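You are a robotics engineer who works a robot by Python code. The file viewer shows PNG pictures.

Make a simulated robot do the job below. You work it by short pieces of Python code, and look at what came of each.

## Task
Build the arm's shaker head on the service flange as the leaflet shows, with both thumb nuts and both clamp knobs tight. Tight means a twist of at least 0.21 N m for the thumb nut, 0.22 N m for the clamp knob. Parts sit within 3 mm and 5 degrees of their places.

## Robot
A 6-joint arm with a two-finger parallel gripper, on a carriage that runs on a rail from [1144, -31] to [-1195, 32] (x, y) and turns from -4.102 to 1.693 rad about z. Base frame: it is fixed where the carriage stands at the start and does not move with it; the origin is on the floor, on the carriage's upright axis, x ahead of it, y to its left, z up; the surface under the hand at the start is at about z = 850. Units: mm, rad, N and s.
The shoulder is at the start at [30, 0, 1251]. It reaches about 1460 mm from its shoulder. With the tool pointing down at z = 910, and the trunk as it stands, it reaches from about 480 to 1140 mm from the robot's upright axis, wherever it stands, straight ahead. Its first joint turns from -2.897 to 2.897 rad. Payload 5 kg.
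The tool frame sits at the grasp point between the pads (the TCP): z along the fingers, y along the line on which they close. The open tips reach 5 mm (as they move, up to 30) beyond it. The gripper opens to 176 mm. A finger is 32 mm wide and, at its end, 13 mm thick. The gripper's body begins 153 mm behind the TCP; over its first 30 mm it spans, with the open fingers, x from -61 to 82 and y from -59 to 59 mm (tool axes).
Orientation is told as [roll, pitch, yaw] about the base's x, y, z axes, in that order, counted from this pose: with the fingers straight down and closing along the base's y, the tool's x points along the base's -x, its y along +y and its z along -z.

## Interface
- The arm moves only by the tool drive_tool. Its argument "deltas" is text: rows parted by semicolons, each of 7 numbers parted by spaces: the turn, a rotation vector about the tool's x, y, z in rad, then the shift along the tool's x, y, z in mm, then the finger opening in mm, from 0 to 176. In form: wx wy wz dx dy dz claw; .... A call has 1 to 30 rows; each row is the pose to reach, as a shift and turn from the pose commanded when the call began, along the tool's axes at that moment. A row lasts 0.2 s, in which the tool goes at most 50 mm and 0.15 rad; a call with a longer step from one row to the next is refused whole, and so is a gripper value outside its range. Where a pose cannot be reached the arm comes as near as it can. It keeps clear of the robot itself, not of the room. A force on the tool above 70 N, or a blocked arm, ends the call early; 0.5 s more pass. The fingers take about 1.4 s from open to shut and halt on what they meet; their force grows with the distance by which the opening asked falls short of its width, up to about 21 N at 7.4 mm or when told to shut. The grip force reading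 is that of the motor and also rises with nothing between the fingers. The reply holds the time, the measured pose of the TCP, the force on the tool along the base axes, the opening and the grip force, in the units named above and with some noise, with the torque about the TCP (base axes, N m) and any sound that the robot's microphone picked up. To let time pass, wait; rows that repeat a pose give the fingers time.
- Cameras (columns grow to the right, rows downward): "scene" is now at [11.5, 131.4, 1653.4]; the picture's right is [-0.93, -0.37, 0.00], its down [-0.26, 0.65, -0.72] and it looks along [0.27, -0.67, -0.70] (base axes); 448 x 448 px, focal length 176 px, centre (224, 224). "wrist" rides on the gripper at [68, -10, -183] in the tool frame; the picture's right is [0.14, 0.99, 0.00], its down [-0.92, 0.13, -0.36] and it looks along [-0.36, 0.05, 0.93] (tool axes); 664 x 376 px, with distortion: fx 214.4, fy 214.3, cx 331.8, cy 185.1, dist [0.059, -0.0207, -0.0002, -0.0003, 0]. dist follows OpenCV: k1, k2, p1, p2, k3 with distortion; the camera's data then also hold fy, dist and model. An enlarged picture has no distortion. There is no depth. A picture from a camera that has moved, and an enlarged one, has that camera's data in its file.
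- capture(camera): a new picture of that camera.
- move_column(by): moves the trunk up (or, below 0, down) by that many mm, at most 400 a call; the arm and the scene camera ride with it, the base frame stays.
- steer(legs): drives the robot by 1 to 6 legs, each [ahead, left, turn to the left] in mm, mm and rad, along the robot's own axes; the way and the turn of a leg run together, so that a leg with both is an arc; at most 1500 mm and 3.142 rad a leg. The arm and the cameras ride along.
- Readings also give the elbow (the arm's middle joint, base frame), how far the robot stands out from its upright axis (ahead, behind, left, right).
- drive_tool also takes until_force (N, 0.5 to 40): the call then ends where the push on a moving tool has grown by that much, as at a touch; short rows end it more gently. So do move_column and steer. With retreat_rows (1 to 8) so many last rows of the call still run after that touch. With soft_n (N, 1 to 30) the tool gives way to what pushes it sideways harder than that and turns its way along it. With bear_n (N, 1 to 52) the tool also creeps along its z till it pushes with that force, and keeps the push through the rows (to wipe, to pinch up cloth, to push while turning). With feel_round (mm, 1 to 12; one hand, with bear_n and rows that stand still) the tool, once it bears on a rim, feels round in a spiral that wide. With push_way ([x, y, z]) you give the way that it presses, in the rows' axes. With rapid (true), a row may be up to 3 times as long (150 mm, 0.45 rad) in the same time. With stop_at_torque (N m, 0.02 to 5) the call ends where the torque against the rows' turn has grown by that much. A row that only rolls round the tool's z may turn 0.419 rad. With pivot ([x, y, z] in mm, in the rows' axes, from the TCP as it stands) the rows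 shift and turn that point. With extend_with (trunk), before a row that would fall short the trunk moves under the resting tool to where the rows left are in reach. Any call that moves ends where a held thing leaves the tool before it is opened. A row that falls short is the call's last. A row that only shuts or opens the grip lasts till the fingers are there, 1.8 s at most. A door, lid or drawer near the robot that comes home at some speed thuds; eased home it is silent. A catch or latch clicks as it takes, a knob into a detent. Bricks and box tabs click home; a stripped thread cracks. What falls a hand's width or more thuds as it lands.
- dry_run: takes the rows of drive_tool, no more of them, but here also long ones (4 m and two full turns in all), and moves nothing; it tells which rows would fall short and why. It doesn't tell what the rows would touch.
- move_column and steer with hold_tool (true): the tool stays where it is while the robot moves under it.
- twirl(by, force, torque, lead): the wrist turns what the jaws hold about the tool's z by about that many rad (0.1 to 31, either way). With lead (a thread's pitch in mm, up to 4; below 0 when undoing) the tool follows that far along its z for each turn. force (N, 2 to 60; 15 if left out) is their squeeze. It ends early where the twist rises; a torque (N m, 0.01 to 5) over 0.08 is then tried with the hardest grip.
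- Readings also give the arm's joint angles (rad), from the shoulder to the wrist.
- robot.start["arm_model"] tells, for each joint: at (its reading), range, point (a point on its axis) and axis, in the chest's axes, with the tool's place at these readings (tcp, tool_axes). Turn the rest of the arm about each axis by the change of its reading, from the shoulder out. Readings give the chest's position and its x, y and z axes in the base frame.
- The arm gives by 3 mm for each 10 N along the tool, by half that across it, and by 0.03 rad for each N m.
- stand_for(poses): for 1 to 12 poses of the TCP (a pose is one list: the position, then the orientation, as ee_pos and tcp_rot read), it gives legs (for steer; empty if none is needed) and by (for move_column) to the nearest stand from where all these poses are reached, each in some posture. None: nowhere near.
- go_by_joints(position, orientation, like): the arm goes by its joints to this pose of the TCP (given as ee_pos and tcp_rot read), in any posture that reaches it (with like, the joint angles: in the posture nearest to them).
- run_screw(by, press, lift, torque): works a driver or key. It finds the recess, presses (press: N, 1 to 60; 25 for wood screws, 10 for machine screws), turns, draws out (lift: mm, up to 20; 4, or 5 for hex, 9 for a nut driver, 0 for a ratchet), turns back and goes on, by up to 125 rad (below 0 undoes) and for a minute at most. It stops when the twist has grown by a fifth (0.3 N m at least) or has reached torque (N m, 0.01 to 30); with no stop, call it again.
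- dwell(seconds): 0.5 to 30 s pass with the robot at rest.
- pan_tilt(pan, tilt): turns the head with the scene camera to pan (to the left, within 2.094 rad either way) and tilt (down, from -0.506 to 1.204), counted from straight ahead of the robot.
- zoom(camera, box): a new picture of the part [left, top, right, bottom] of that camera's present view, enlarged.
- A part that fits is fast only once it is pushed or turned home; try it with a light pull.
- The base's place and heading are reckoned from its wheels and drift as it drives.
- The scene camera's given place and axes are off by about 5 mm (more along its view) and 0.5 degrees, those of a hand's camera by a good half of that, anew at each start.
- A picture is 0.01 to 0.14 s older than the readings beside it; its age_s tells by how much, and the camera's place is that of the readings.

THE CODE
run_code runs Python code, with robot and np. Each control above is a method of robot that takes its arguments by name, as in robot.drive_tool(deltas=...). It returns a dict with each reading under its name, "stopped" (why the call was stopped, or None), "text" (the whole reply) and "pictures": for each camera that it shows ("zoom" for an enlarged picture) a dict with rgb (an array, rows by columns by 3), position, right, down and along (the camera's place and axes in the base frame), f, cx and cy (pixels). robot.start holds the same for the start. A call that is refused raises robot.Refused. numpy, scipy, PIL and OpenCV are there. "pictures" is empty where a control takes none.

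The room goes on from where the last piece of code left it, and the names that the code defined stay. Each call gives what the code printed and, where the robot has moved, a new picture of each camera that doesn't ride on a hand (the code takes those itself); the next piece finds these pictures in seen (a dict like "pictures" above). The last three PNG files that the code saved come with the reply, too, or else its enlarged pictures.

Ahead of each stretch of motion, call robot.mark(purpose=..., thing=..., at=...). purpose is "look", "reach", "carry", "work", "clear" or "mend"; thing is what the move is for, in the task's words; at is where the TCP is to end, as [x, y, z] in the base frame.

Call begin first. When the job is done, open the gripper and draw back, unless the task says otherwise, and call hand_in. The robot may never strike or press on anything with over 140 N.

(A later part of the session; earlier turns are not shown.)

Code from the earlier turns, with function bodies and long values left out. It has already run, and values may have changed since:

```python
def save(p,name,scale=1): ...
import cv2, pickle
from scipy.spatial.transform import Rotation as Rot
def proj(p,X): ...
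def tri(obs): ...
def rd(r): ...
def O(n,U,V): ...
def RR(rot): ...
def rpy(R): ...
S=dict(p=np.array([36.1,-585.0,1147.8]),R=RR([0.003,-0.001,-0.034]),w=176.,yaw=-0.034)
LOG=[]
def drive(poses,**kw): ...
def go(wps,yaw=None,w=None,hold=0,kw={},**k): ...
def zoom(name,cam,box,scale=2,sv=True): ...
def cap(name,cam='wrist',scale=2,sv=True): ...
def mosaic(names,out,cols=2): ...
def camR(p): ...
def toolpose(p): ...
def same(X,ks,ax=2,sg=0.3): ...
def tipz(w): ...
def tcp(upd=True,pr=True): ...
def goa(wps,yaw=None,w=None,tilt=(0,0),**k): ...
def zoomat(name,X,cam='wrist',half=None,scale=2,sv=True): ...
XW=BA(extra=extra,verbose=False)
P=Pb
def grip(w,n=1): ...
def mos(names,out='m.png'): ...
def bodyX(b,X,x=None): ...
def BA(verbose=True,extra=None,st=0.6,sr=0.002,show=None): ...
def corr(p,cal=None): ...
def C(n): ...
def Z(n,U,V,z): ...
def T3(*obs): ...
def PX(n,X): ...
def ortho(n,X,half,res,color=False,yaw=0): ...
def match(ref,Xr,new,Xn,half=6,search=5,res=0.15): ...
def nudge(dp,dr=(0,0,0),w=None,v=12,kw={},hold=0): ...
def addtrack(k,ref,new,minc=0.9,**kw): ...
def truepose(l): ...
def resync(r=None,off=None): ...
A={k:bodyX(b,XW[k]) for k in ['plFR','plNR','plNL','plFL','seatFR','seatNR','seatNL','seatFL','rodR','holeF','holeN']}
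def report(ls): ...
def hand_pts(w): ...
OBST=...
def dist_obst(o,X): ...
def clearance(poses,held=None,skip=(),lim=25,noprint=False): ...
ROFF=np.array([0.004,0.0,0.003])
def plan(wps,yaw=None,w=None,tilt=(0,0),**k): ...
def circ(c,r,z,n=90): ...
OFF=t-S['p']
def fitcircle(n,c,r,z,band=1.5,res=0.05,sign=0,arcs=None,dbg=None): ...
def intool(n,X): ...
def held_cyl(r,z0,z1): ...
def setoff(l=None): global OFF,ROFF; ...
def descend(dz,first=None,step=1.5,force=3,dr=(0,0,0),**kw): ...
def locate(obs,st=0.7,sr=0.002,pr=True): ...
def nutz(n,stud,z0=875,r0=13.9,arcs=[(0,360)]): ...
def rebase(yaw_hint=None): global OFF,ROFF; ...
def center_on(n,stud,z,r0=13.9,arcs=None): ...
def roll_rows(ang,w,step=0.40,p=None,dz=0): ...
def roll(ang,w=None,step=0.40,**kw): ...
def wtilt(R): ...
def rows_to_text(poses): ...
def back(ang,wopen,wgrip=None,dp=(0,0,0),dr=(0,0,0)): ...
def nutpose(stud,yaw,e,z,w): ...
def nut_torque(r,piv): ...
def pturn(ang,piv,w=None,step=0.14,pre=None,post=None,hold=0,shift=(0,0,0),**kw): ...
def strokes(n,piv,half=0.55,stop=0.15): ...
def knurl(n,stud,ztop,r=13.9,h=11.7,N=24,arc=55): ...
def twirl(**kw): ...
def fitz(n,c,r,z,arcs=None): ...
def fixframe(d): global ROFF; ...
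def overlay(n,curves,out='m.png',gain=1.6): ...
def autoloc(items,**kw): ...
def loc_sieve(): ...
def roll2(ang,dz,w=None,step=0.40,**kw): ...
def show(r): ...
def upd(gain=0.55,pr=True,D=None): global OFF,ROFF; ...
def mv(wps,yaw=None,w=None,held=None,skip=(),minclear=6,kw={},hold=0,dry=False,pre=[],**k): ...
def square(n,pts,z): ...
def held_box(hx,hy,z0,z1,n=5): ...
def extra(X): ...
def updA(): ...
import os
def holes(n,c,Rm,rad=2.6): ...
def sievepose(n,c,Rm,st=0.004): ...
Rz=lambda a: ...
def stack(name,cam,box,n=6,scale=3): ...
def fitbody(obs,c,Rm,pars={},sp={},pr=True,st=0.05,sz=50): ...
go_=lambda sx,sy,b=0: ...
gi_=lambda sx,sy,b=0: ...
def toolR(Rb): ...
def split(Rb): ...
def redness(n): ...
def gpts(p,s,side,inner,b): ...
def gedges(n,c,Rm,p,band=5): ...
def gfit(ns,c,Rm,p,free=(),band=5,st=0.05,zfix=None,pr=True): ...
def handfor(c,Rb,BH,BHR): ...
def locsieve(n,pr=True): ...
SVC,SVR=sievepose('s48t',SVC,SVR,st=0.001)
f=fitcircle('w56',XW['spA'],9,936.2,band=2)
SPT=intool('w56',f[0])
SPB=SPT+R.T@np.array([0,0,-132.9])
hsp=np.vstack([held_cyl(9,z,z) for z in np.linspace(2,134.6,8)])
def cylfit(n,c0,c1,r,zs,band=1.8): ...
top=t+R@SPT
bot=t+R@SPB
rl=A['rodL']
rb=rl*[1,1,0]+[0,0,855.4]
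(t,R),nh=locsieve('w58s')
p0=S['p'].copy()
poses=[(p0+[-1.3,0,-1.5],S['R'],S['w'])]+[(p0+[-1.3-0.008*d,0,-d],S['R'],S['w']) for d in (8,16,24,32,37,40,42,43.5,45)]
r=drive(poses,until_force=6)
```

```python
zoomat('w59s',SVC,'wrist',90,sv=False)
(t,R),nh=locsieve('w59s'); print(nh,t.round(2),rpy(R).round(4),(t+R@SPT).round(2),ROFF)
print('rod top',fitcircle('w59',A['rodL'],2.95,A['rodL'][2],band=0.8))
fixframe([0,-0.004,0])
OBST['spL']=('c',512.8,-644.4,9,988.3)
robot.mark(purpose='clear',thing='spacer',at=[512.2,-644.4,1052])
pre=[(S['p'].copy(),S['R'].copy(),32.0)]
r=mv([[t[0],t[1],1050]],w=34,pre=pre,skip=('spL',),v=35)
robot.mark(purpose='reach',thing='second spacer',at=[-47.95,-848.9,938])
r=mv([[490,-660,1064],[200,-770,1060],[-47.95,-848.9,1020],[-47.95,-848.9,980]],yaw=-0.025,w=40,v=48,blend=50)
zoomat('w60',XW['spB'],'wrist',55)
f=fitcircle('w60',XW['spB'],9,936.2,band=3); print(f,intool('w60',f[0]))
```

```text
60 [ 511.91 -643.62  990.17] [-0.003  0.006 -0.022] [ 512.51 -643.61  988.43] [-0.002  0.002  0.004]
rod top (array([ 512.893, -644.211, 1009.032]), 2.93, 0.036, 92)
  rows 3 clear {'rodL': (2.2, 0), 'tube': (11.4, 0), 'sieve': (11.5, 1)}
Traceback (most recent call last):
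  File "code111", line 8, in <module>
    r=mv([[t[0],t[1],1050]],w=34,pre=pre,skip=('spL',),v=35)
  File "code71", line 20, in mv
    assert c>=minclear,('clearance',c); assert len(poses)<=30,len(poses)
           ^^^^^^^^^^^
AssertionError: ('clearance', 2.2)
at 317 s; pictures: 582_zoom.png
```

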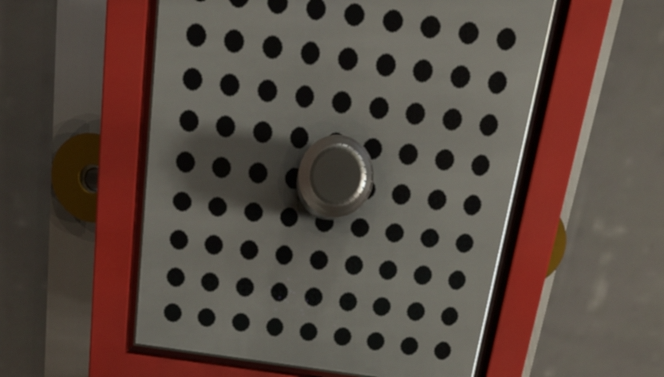

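```python
r=mv([[t[0],t[1],1050]],w=34,pre=pre,skip=('spL','rodL'),v=35)
robot.mark(purpose='reach',thing='second spacer',at=[-47.95,-848.9,938])
r=mv([[490,-660,1064],[200,-770,1060],[-47.95,-848.9,1020],[-47.95,-848.9,980]],yaw=-0.025,w=40,v=48,blend=50)
zoomat('w60',XW['spB'],'wrist',55)
f=fitcircle('w60',XW['spB'],9,936.2,band=3); print(f,intool('w60',f[0]))
```

```text
rows 3 clear {'tube': (11.4, 0), 'sieve': (11.5, 1)}
t 318.9  ee [512.2, -642.4, 1049.4] F [-1.0, 0.2, -0.6] T [0.05, 0.0, 0.01] w 33.8 0.1 
  est [ 512.05 -642.73 1049.31] tilt [0.001 0.001] yaw -0.0265 meas off [-0.29  0.61  1.88]
  rows 17 clear {'rodL': (17.3, 0), 'spB': (17.5, 16), 'svk': (22.4, 2)}
t 322.9  ee [-47.5, -848.9, 982.2] F [0.1, -0.6, -1.6] T [0.01, -0.01, 0.0] w 39.2 0.0 
  est [ -47.71 -848.69  982.13] tilt [-0.    -0.004] yaw -0.0227 meas off [-0.11  0.23  4.87]
(array([ -48.96 , -848.314,  936.2  ]), 8.92, 0.037, 119) [ 1.431  0.367 45.927]
at 323 s; pictures: scene, w60.png
```

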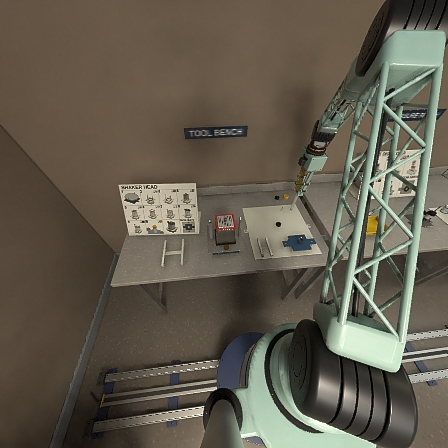

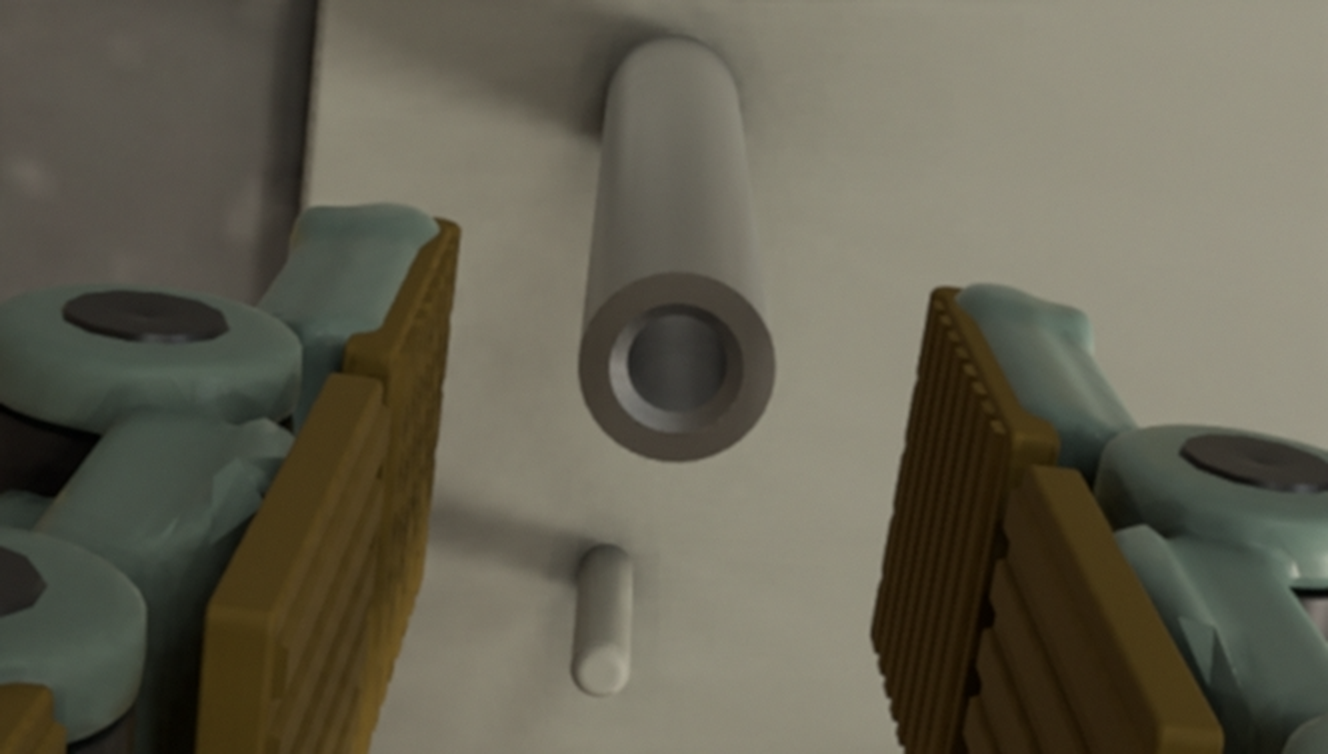

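```python
center_on('w60',XW['spB'],936.2,r0=9)
r=mv([[-47.95,-848.9,965],[-47.95,-848.9,938]],w=32,skip=('spB',),v=20,hold=1)
zoomat('w61',XW['spB'],'wrist',55,sv=False)
f=fitcircle('w61',XW['spB'],9,936.2,band=2); e=intool('w61',f[0]); print(f,e)
if abs(e[1])<1.2 and abs(e[0])<2:
    grip(6); upd()
zoomat('w62',[-47.95,-848.9,900],'wrist',55)
f=fitcircle('w62',XW['spB'],9,936.2,band=2); print(f,intool('w62',f[0]))
```

```text
hand [ -46.7  -849.28  982.13] (8.93, 0.047, 120)
  rows 5 clear {}
t 324.6  ee [-48.5, -849.8, 939.2] F [0.3, -0.2, 0.2] T [0.0, 0.0, -0.02] w 32.2 0.1 
  est [ -48.45 -849.33  938.38] tilt [0.002 0.001] yaw -0.023 meas off [ 0.   -1.13  5.14]
(array([ -47.279, -849.235,  936.2  ]), 8.96, 0.029, 119) [-1.168  0.117  2.175]
t 325.2  ee [-48.5, -849.9, 939.1] F [-0.8, -0.4, -0.2] T [-0.03, 0.0, 0.03] w 18.3 20.6 mean force: [0.36, -0.38, 0.07]
  est [ -48.65 -849.53  938.47] tilt [0.002 0.001] yaw -0.0231 meas off [-0.01 -1.18  5.04]
(array([ -47.33 , -849.542,  936.2  ]), 8.99, 0.047, 113) [-1.325  0.01   2.268]
at 325 s; pictures: scene, w62.png
```

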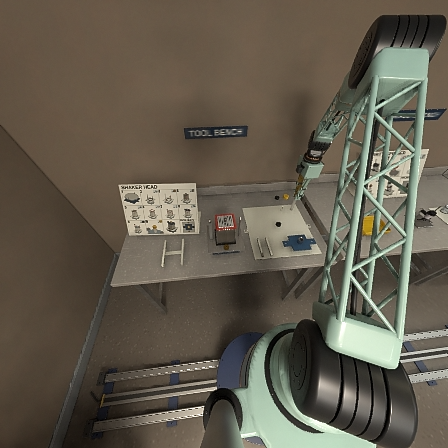

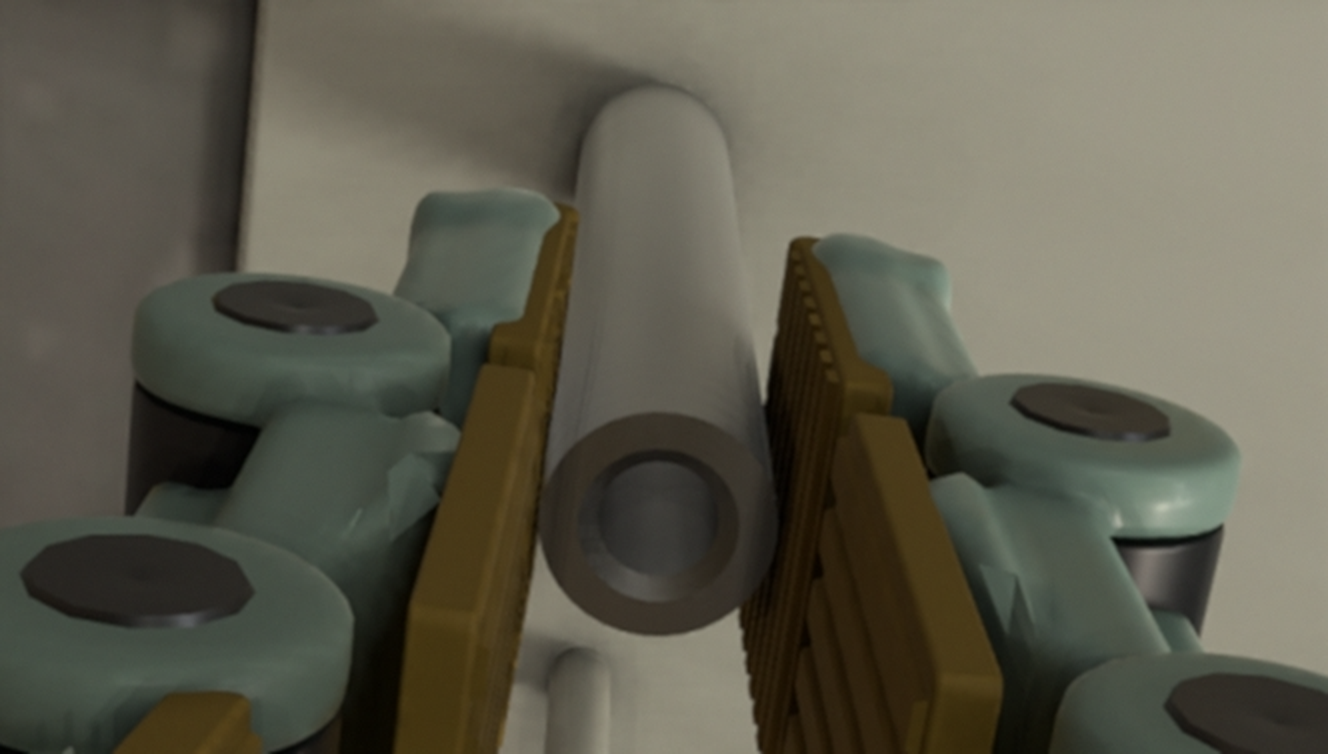

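```python
OBST.pop('spB')
t,R=truepose(len(LOG)-1); SPT=intool('w62',f[0]); SPB=SPT+np.array([-0.2,0,132.9]); print(SPT,SPB)
robot.mark(purpose='carry',thing='second spacer',at=[359.5,-640.6,990])
tl=np.array([0,0.0015]); Rh=Rot.from_rotvec([tl[0],tl[1],0]).as_matrix()@RR([0,0,-0.025]); tp=A['rodR']+[0,0,7.5]-Rh@SPB; print(tp,tl)
r=mv([[t[0],t[1],1050],[170,-740,1172],[tp[0],tp[1],1172],tp],yaw=-0.025,tilt=tl,held=hsp,skip=('board','bench'),v=42,blend=45,hold=1)
OBST['pegB']=('c',-48,-849,4,845)
zoomat('w63',A['rodR']+[0,0,30],'wrist',55)
zoomat('s63',A['rodR']+[0,0,25],'scene',20,3)
zoomat('w63a',XW['screwL'],'wrist',sv=False); zoomat('w63b',XW['board2'],'wrist',sv=False)
autoloc([('screwL','w5d','w63a'),('board2','w5e','w63b')])
t,R=truepose(len(LOG)-1)
top=t+R@SPT; bot=t+R@SPB; print('pred',top.round(2),bot.round(2))
rl=A['rodR']; rb=rl*[1,1,0]+[0,0,855.4]
for n in ('s63','w63'):
    print(n,'spacer',cylfit(n,bot,top,9,[1022,1035,1050,1080]))
    print(n,'rod',cylfit(n,rb,rl,4,[880,900,930,960,975],band=1.5))
overlay('w63',[circ(bot[:2],9,bot[2],24),circ(top[:2],9,top[2],24),circ(rb[:2],4,855.4,12)],out='m.png')
overlay('s63',[circ(bot[:2],9,bot[2],24),circ(rl[:2],4,rl[2]-12,12)],out='m2.png')
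```

```text
[-1.325  0.01   2.268] [ -1.525   0.01  135.168]
[ 359.468 -640.538 1151.197] [0.    0.002]
  rows 19 clear {'rodR': (8.3, 17)}
t 329.5  ee [360.2, -640.4, 1151.0] F [-0.5, 0.7, -0.5] T [0.04, 0.01, 0.01] w 18.3 20.4 
  est [ 359.13 -640.48 1150.5 ] tilt [-0.002 -0.001] yaw -0.0252 meas off [-0.24 -0.96  4.14]
1 marks
located [ 359.26 -640.76 1150.43] [-0.003 -0.002 -0.025] moved [ 0.13 -0.27 -0.07] res [-0.2  0.1]
pred [ 360.58 -640.79 1148.16] [ 360.97 -641.2  1015.26]
s63 spacer (array([ 0.964, -0.265,  0.   ]), [(1022, np.float64(-0.3), np.float64(9.1)), (1035, np.float64(-0.17), np.float64(9.08)), (1050, np.float64(-0.15), np.float64(9.1)), (1080, np.float64(-0.8), np.float64(8.65))])
s63 rod (array([ 0.964, -0.266,  0.   ]), [(880, np.float64(0.55), np.float64(3.6)), (900, np.float64(-0.1), np.float64(4.15)), (930, np.float64(-0.15), np.float64(4.0)), (960, np.float64(0.7), np.float64(3.35)), (975, np.float64(-0.07), np.float64(4.08))])
w63 spacer (array([-0.111,  0.994,  0.   ]), [(1022, np.float64(-0.08), np.float64(9.03)), (1035, np.float64(-0.05), np.float64(9.0)), (1050, np.float64(-0.83), np.float64(9.78)), (1080, np.float64(0.25), np.float64(8.7))])
w63 rod (array([-0.117,  0.993,  0.   ]), [(880, np.float64(0.08), np.float64(3.93)), (900, np.float64(0.08), np.float64(3.78)), (930, np.float64(0.05), np.float64(3.85)), (960, np.float64(0.0), np.float64(3.85)), (975, np.float64(-0.43), np.float64(4.93))])
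at 329 s; pictures: scene, s63.png, m.png, m2.png
```

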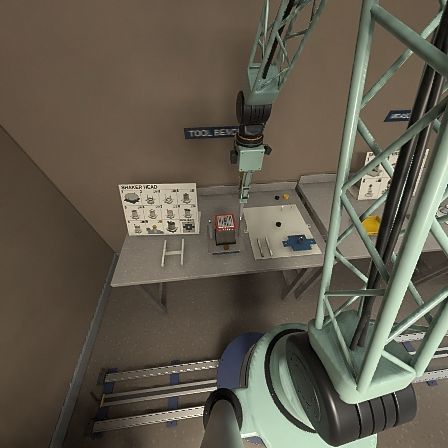

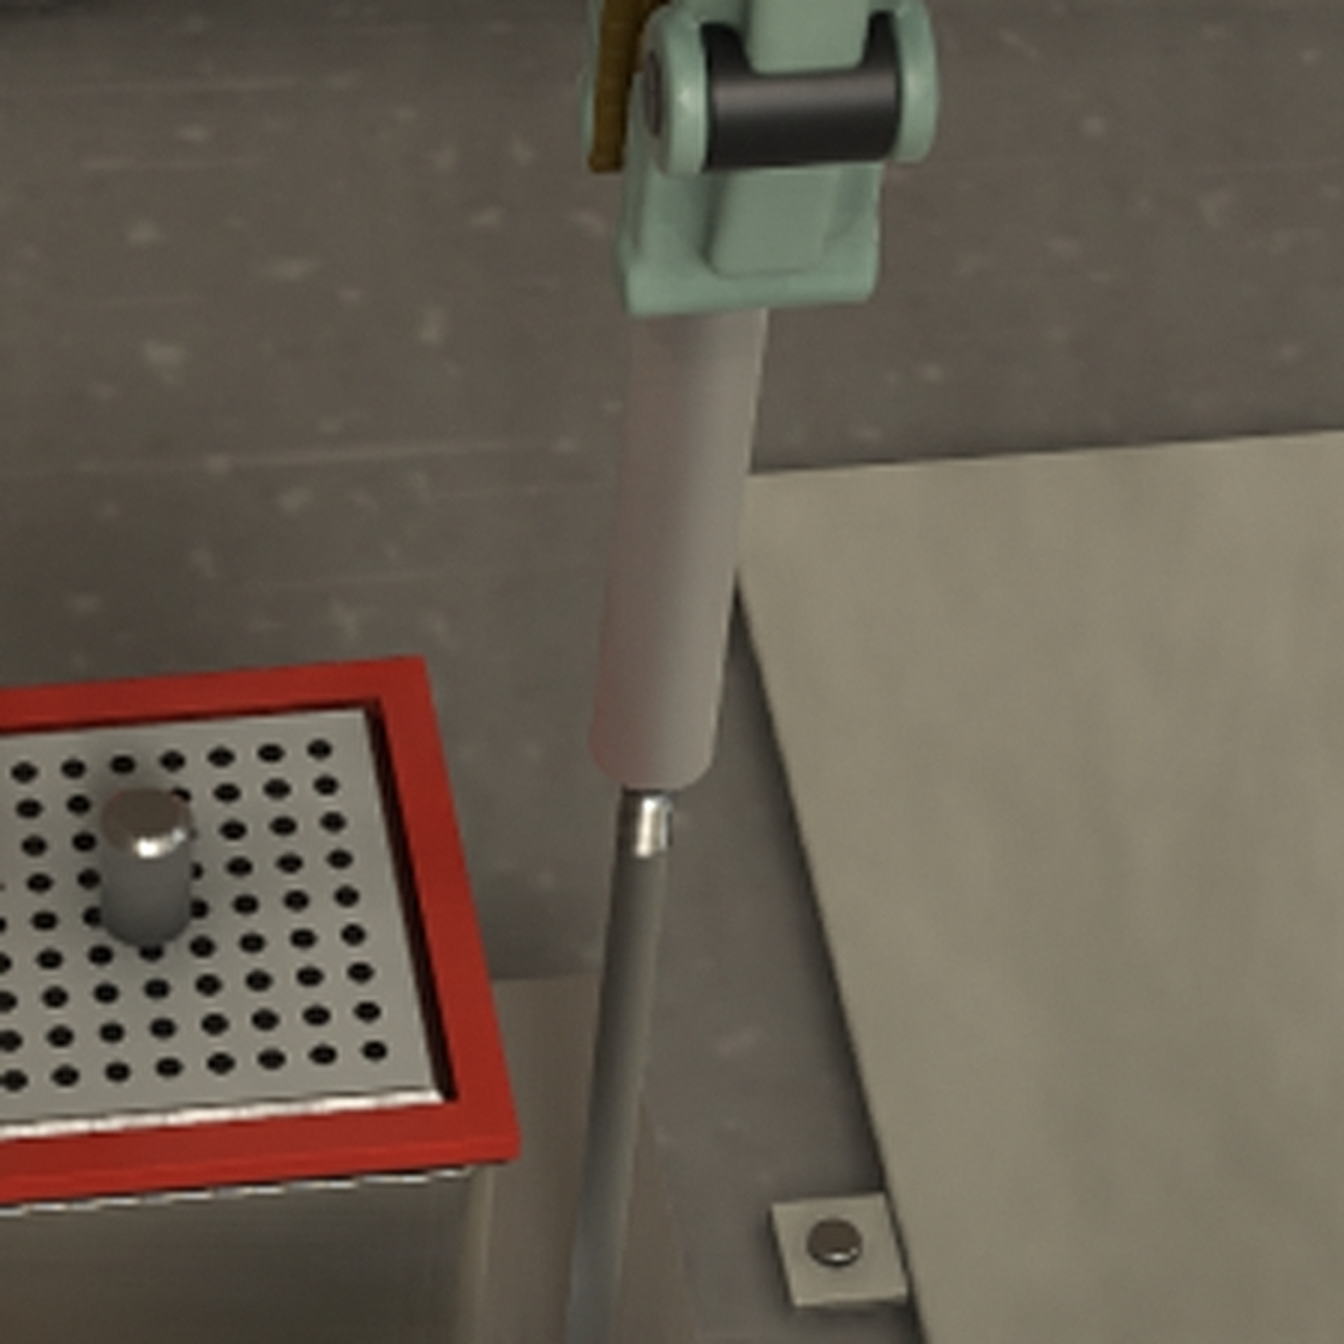

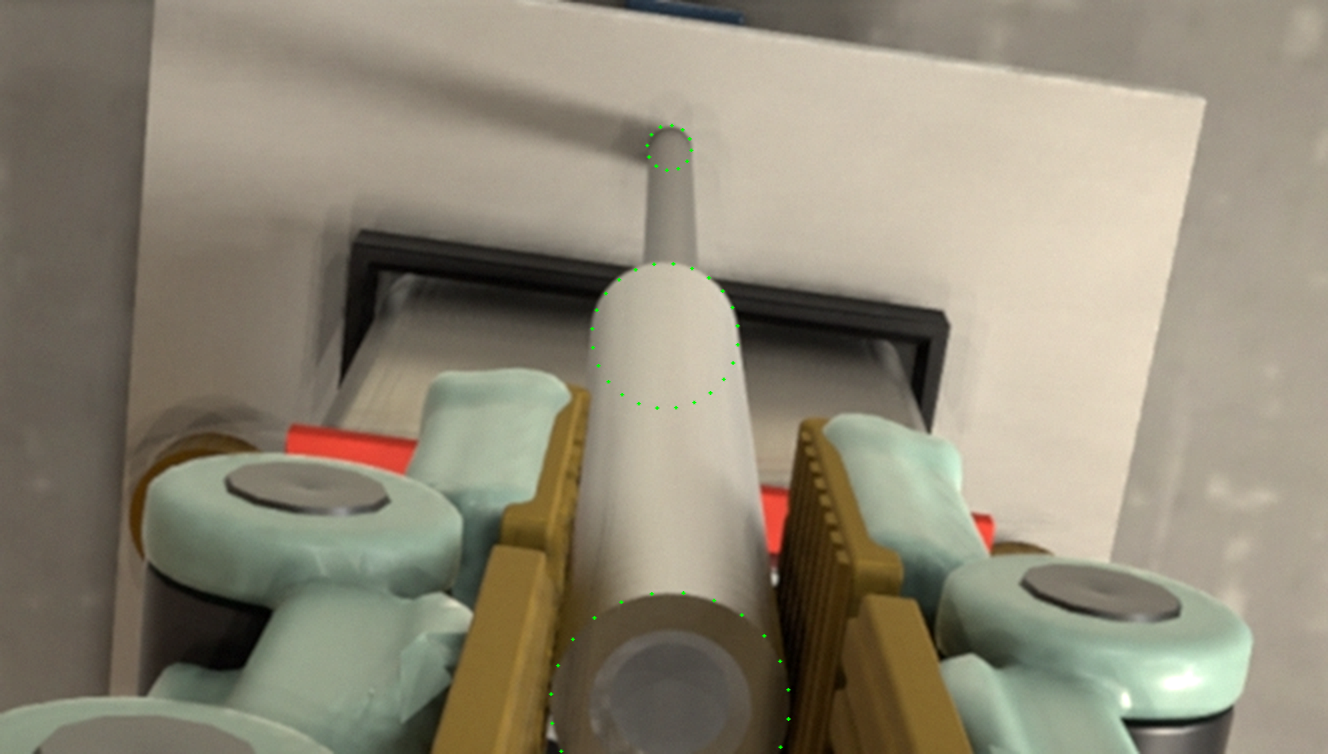

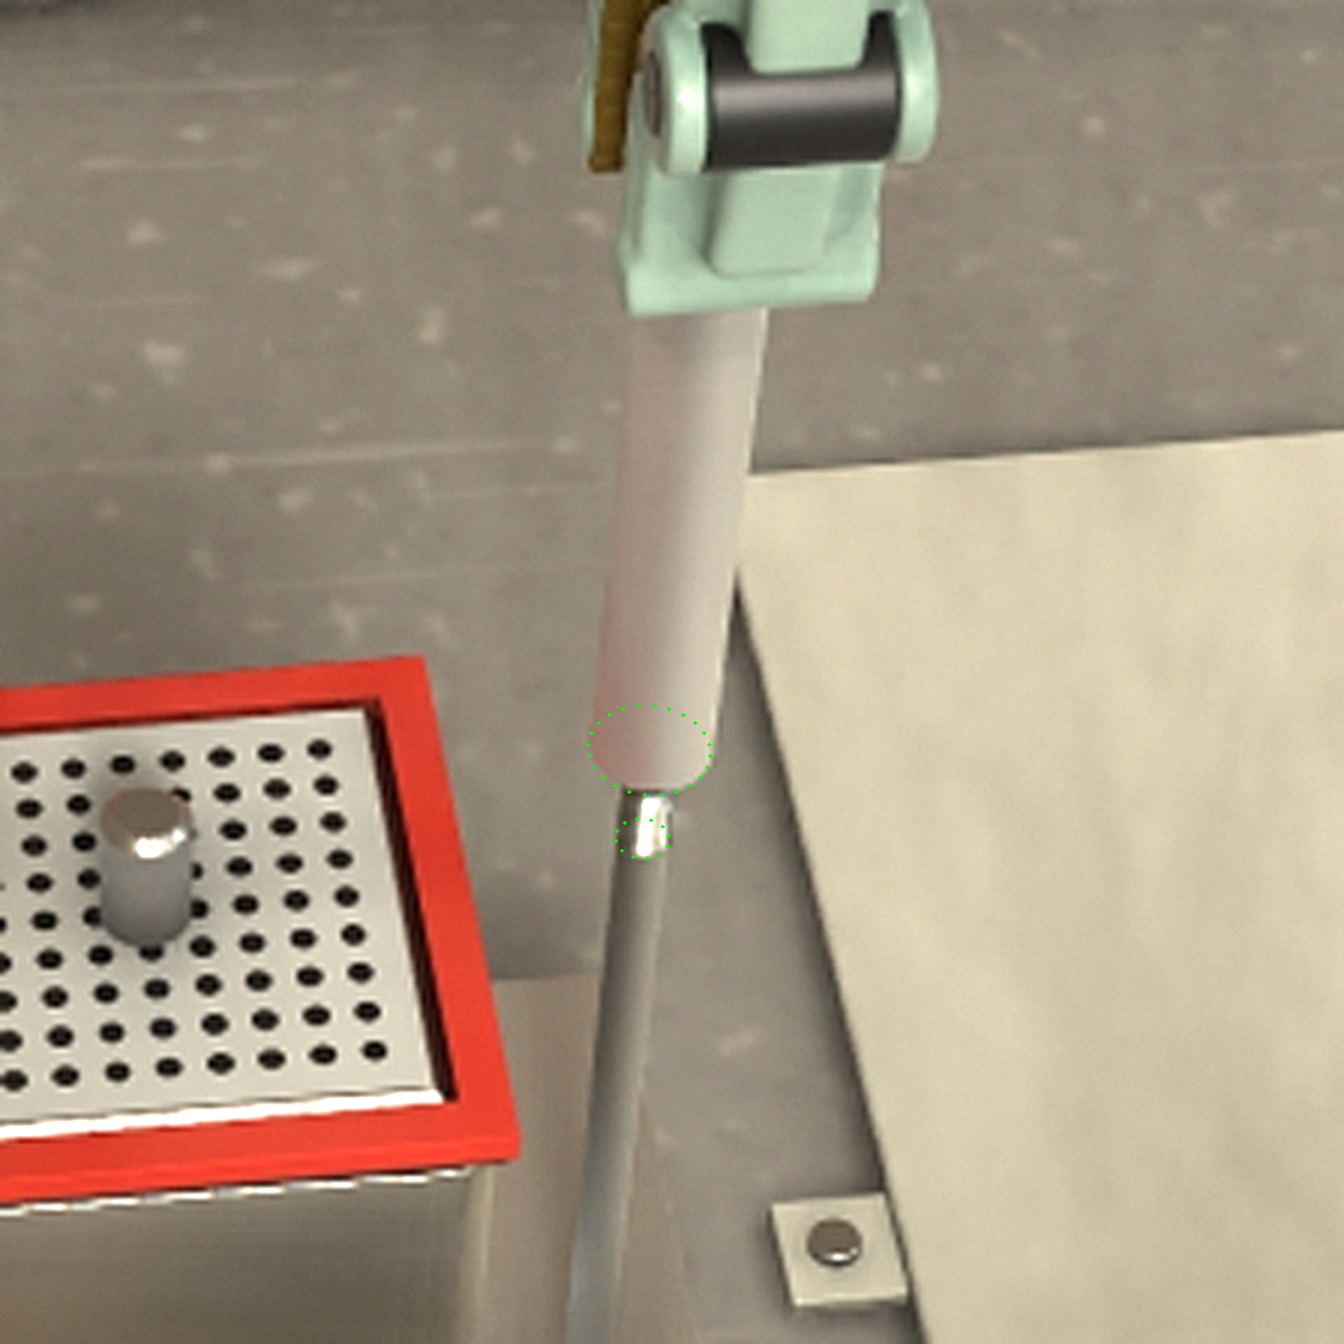

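```python
p0=S['p'].copy(); Rn=Rot.from_rotvec([0.003,0.002,0]).as_matrix()@S['R']
poses=[(p0+[0.2-0.003*d,0.35,-d],Rn,S['w']) for d in [2.5]+list(np.arange(10,151,10))+[155,158,160,161.5,163,164.5]]
r=drive(poses,until_force=7)
if r['stopped']:
    est=resync(r); S['p'][2]=est[2]-OFF[2]-0.3*max(0,r['contact_force'][2]); LOG[-1]['p']=S['p'].copy()
upd(0.4)
zoomat('w64',A['rodR']-[0,0,20],'wrist',55)
zoom('s64','scene',[196,205,256,265],3)
```

```text
t 337.2 stopped in row 22: the force on the tool changed by as much  ee [359.7, -640.6, 990.4] F [-0.2, -0.8, -0.1] T [0.03, 0.02, 0.01] w 18.3 20.0 
  est [ 359.56 -640.59  990.13] tilt [0.    0.004] yaw -0.0245 meas off [ 1.43 -1.7   4.19]
at 337 s; pictures: scene, w64.png, s64.png
```

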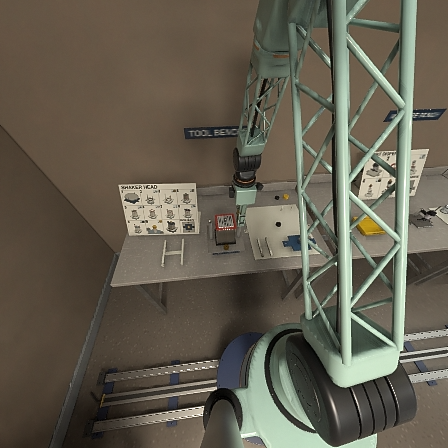

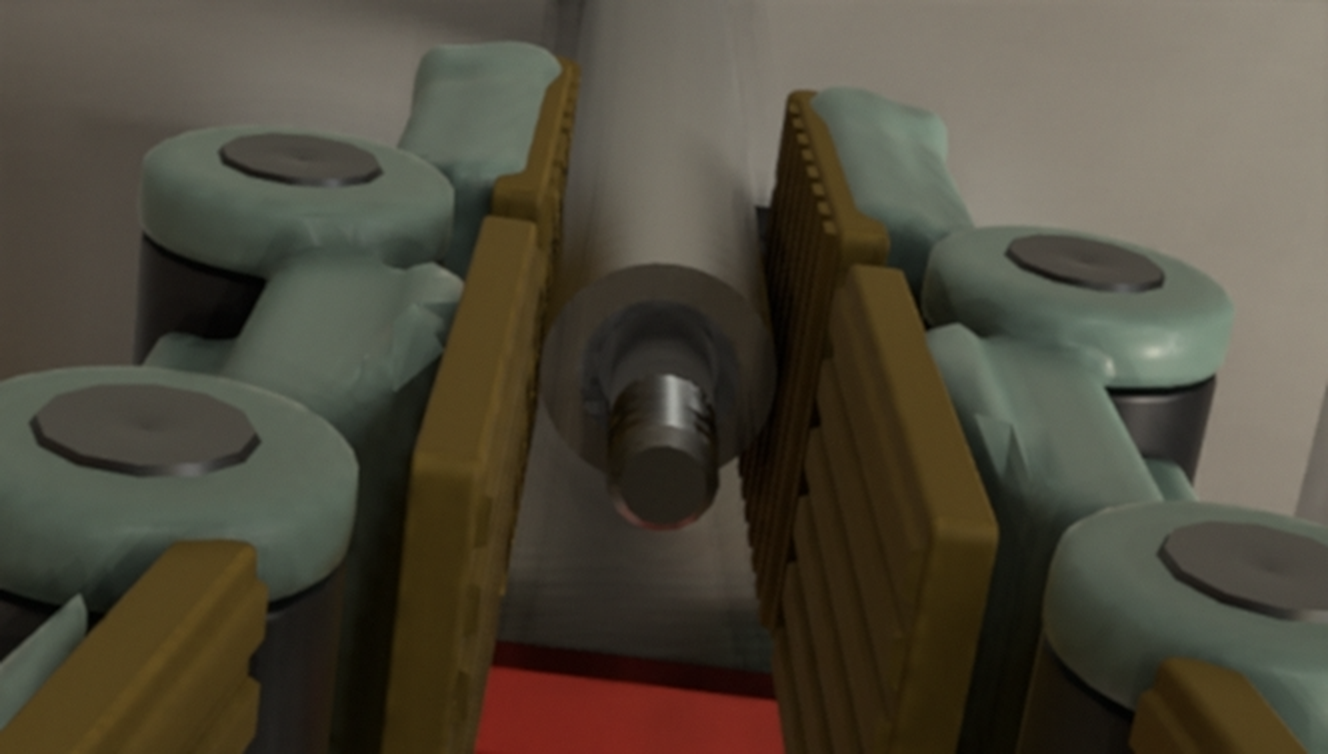

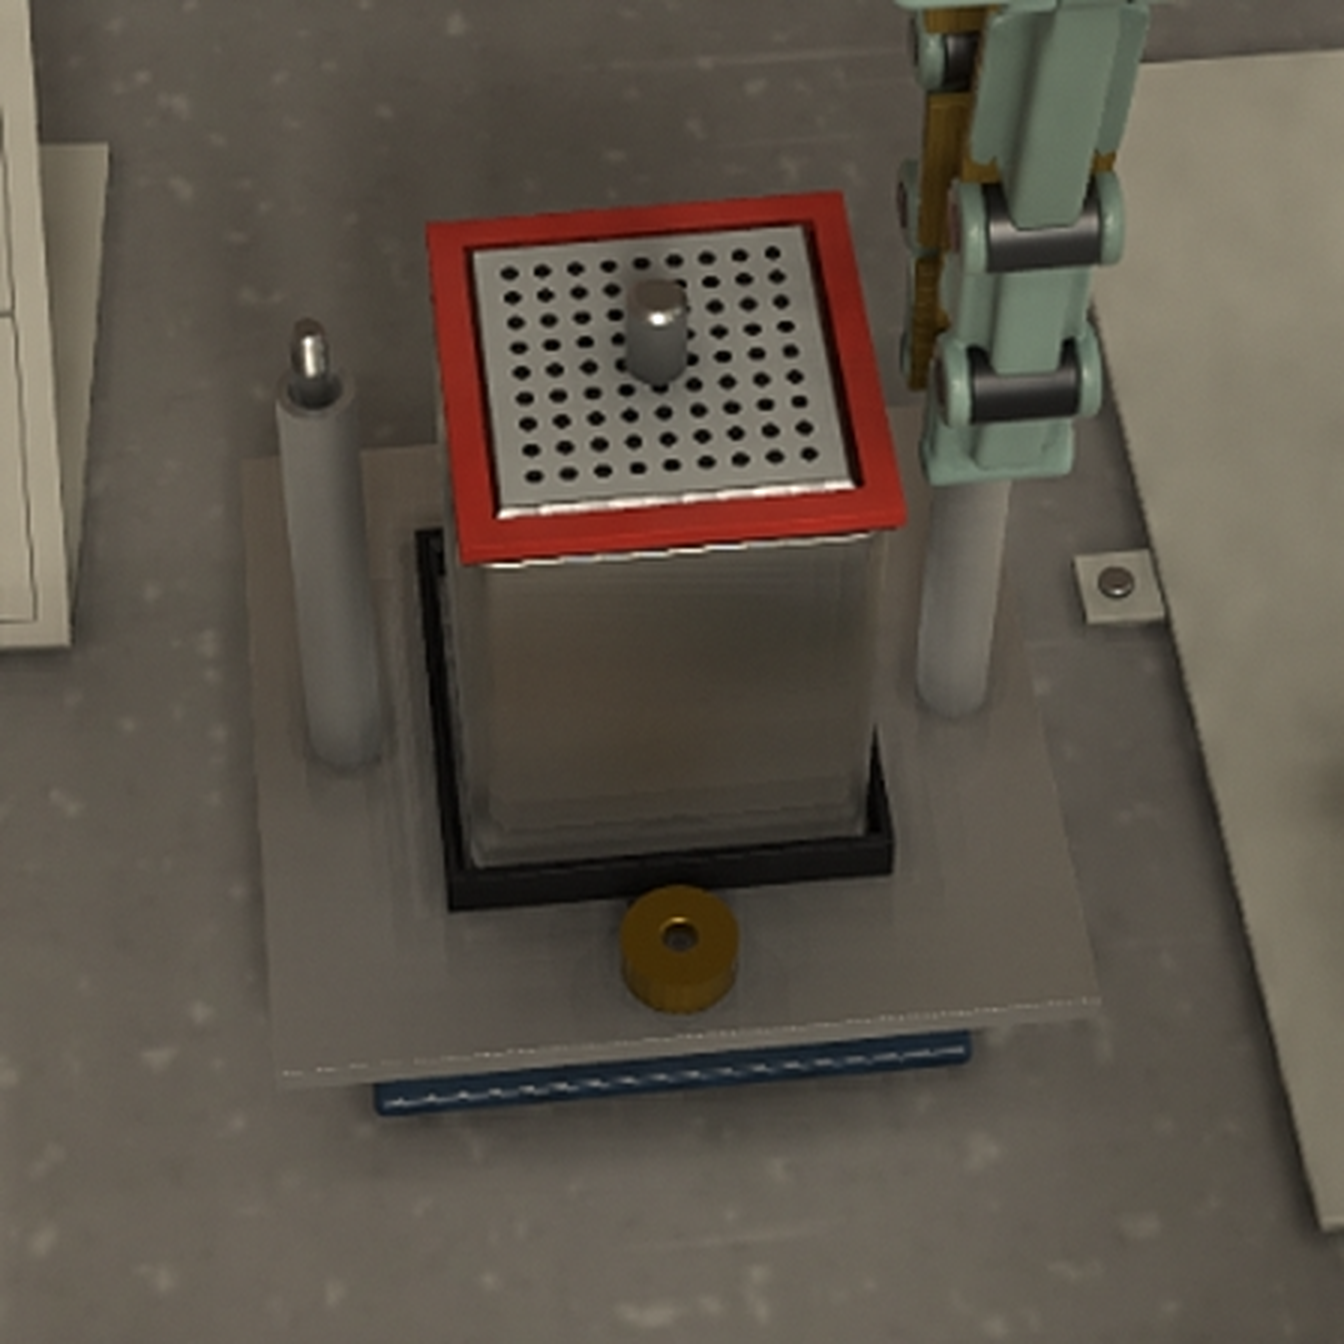

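```python
t,R=truepose(len(LOG)-1)
OBST['spR']=('c',360.8,-640.6,9,988.3)
robot.mark(purpose='clear',thing='second spacer',at=[359.5,-640.6,1050])
pre=[(S['p'].copy(),S['R'].copy(),32.0)]
r=mv([[t[0],t[1],1048]],w=34,pre=pre,skip=('spR','rodR'),v=35)
robot.mark(purpose='reach',thing='lid',at=[19.4,-570.8,859.5])
r=mv([[335,-635,1058],[160,-590,1030],[19.4,-570.8,960],[19.4,-570.8,898]],yaw=-0.025,w=52,v=45,blend=50)
zoomat('w65',[19.4,-570.8,830],'wrist',150)
zoomat('w65z',[19.4,-570.8,850],'wrist',55)
zoomat('s65',[19.4,-570.8,830],'scene',24,3)
```

```text
rows 3 clear {'tube': (13.0, 0), 'sieve': (10.8, 0)}
t 338.8  ee [359.0, -640.3, 1047.6] F [0.2, -0.1, 0.5] T [0.04, 0.0, -0.02] w 34.2 0.1 
  est [ 359.53 -640.14 1047.73] tilt [ 0.    -0.004] yaw -0.0243 meas off [ 0.51 -0.67  3.74]
  rows 13 clear {'rodR': (16.2, 0), 'spout': (15.5, 12)}
t 342.0  ee [18.2, -569.6, 898.1] F [-1.4, 0.4, -0.3] T [0.01, 0.01, 0.02] w 51.7 0.1 
  est [  18.86 -570.08  897.4 ] tilt [ 0.003 -0.   ] yaw -0.0258 meas off [-0.15 -0.08  3.18]
at 342 s; pictures: scene, w65.png, w65z.png, s65.png
```

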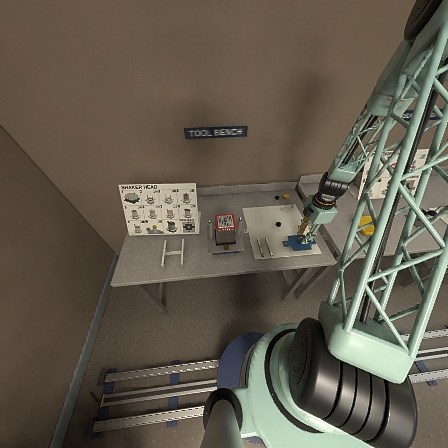

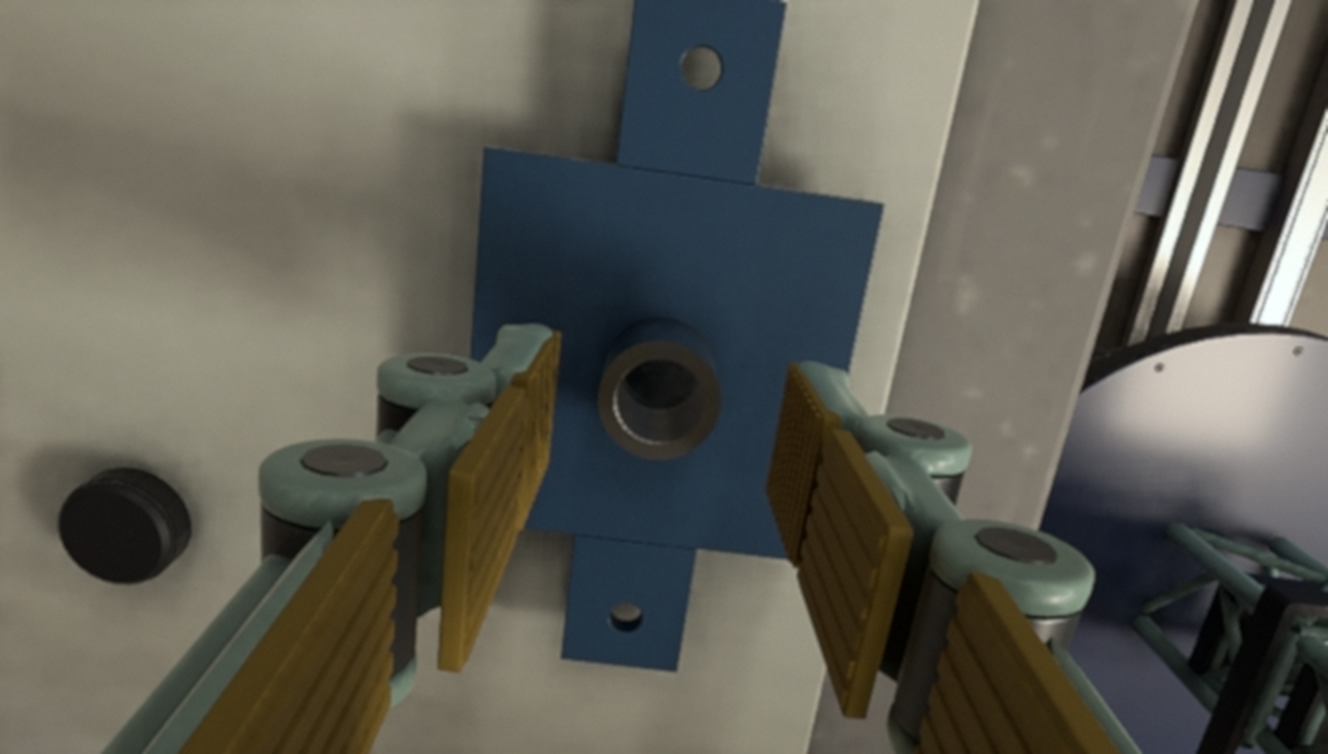

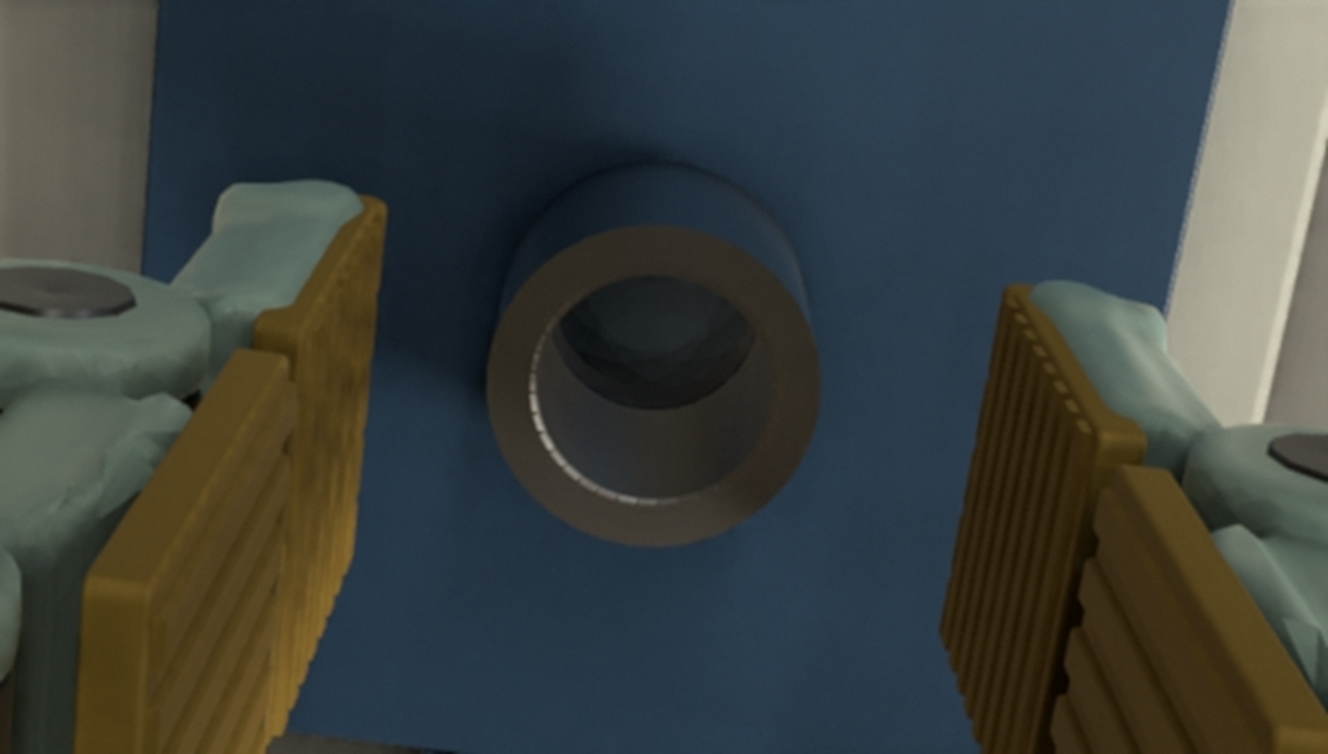

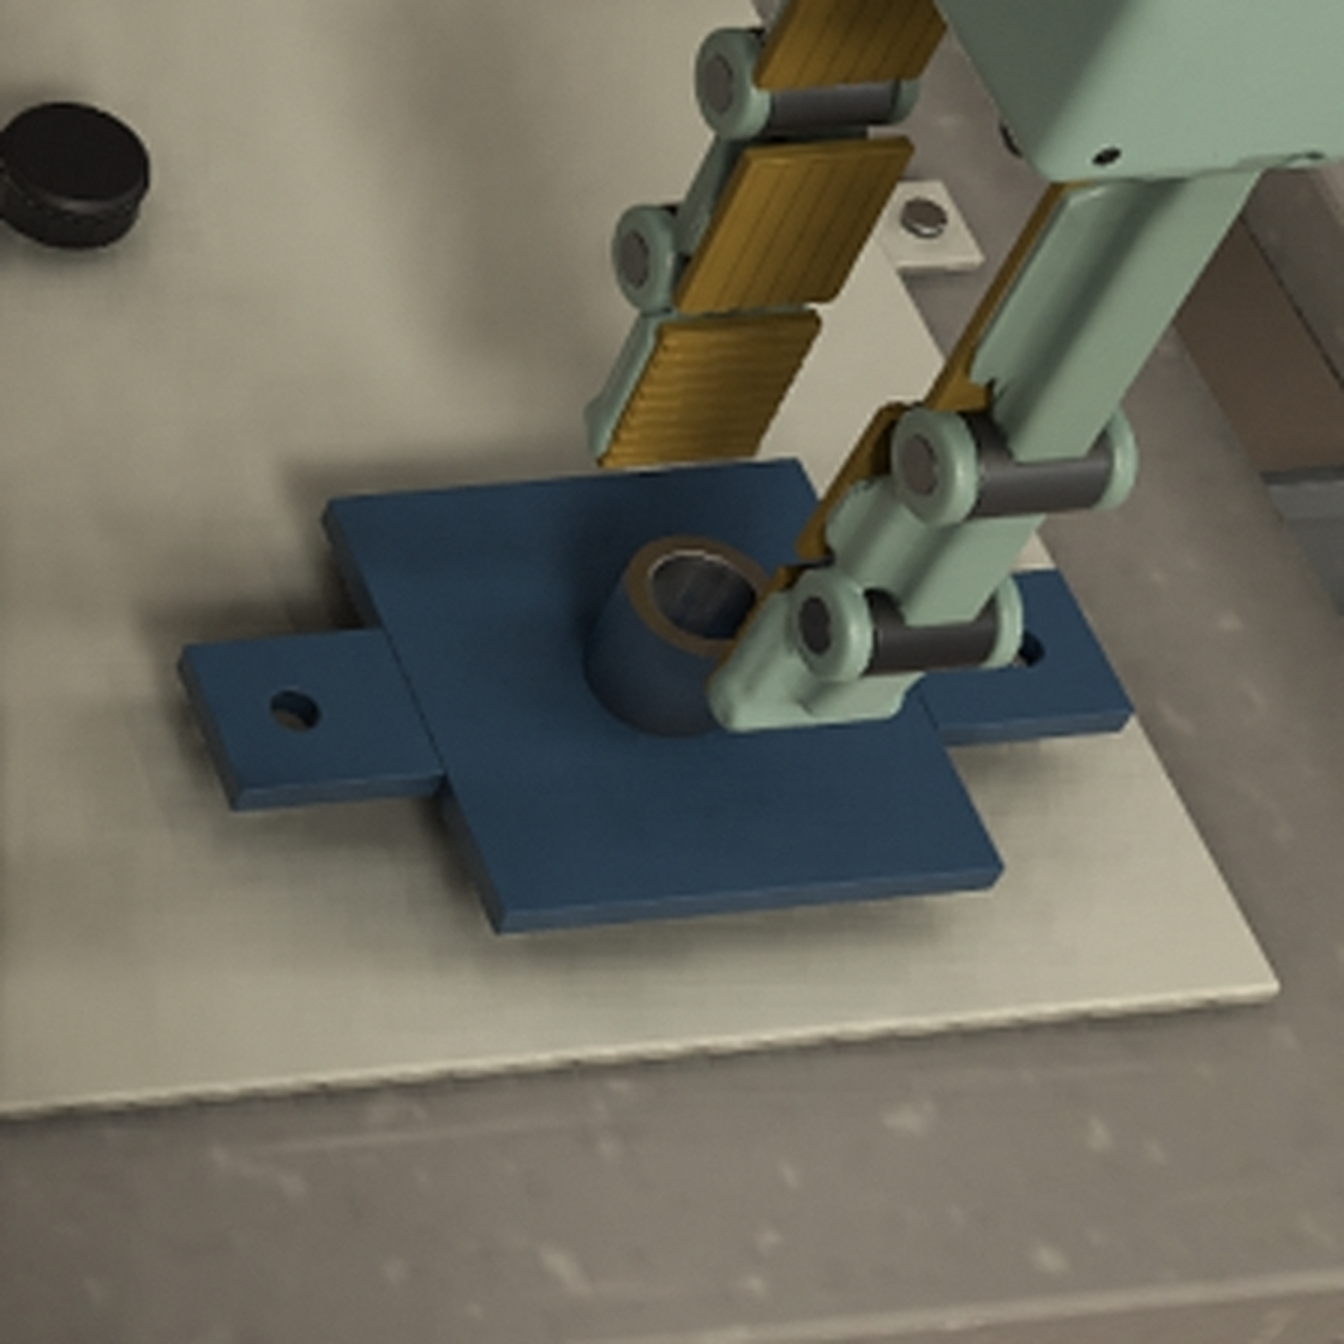

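```python
fs=fitcircle('w65z',XW['spout'],15,855.2,band=2); print(fs,intool('w65z',fs[0])); fi=fitcircle('w65z',fs[0],10.5,855.2,band=0.8); print(fi)
zoomat('w65h',XW['lidh1'],'wrist',55,sv=False); zoomat('w65i',XW['lidh2'],'wrist',55,sv=False)
h1=fitcircle('w65h',XW['lidh1'],4.9,827.4,band=1.5); h2=fitcircle('w65i',XW['lidh2'],4.9,827.4,band=1.5,arcs=[(0,360)]); print(h1,h2,np.linalg.norm(h1[0]-h2[0]),(h1[0]+h2[0])/2)
overlay('w65z',[circ(fs[0][:2],10.5,z,24) for z in (827.4,819.4,855.2)]+[circ(fs[0][:2],15,827.4,24)],gain=3)
overlay('w65i',[circ(h2[0][:2],h2[1],z,24) for z in (827.4,819.4)],out='m2.png',gain=2) if os.path.exists('w65i.png') else (save(P['w65i'],'w65i.png',2),overlay('w65i',[circ(h2[0][:2],h2[1],z,24) for z in (827.4,819.4)],out='m2.png',gain=2))
```

```text
(array([  19.624, -571.447,  855.2  ]), 14.95, 0.034, 119) [-0.795 -1.467 42.198]
(array([  19.582, -571.416,  855.2  ]), 10.44, 0.058, 109)
(array([ -56.039, -569.607,  827.4  ]), 4.74, 0.059, 118) (array([  95.377, -573.127,  827.4  ]), 5.01, 0.081, 117) 151.45722962569192 [  19.669 -571.367  827.4  ]
at 342 s; pictures: m.png, w65i.png, m2.png
```

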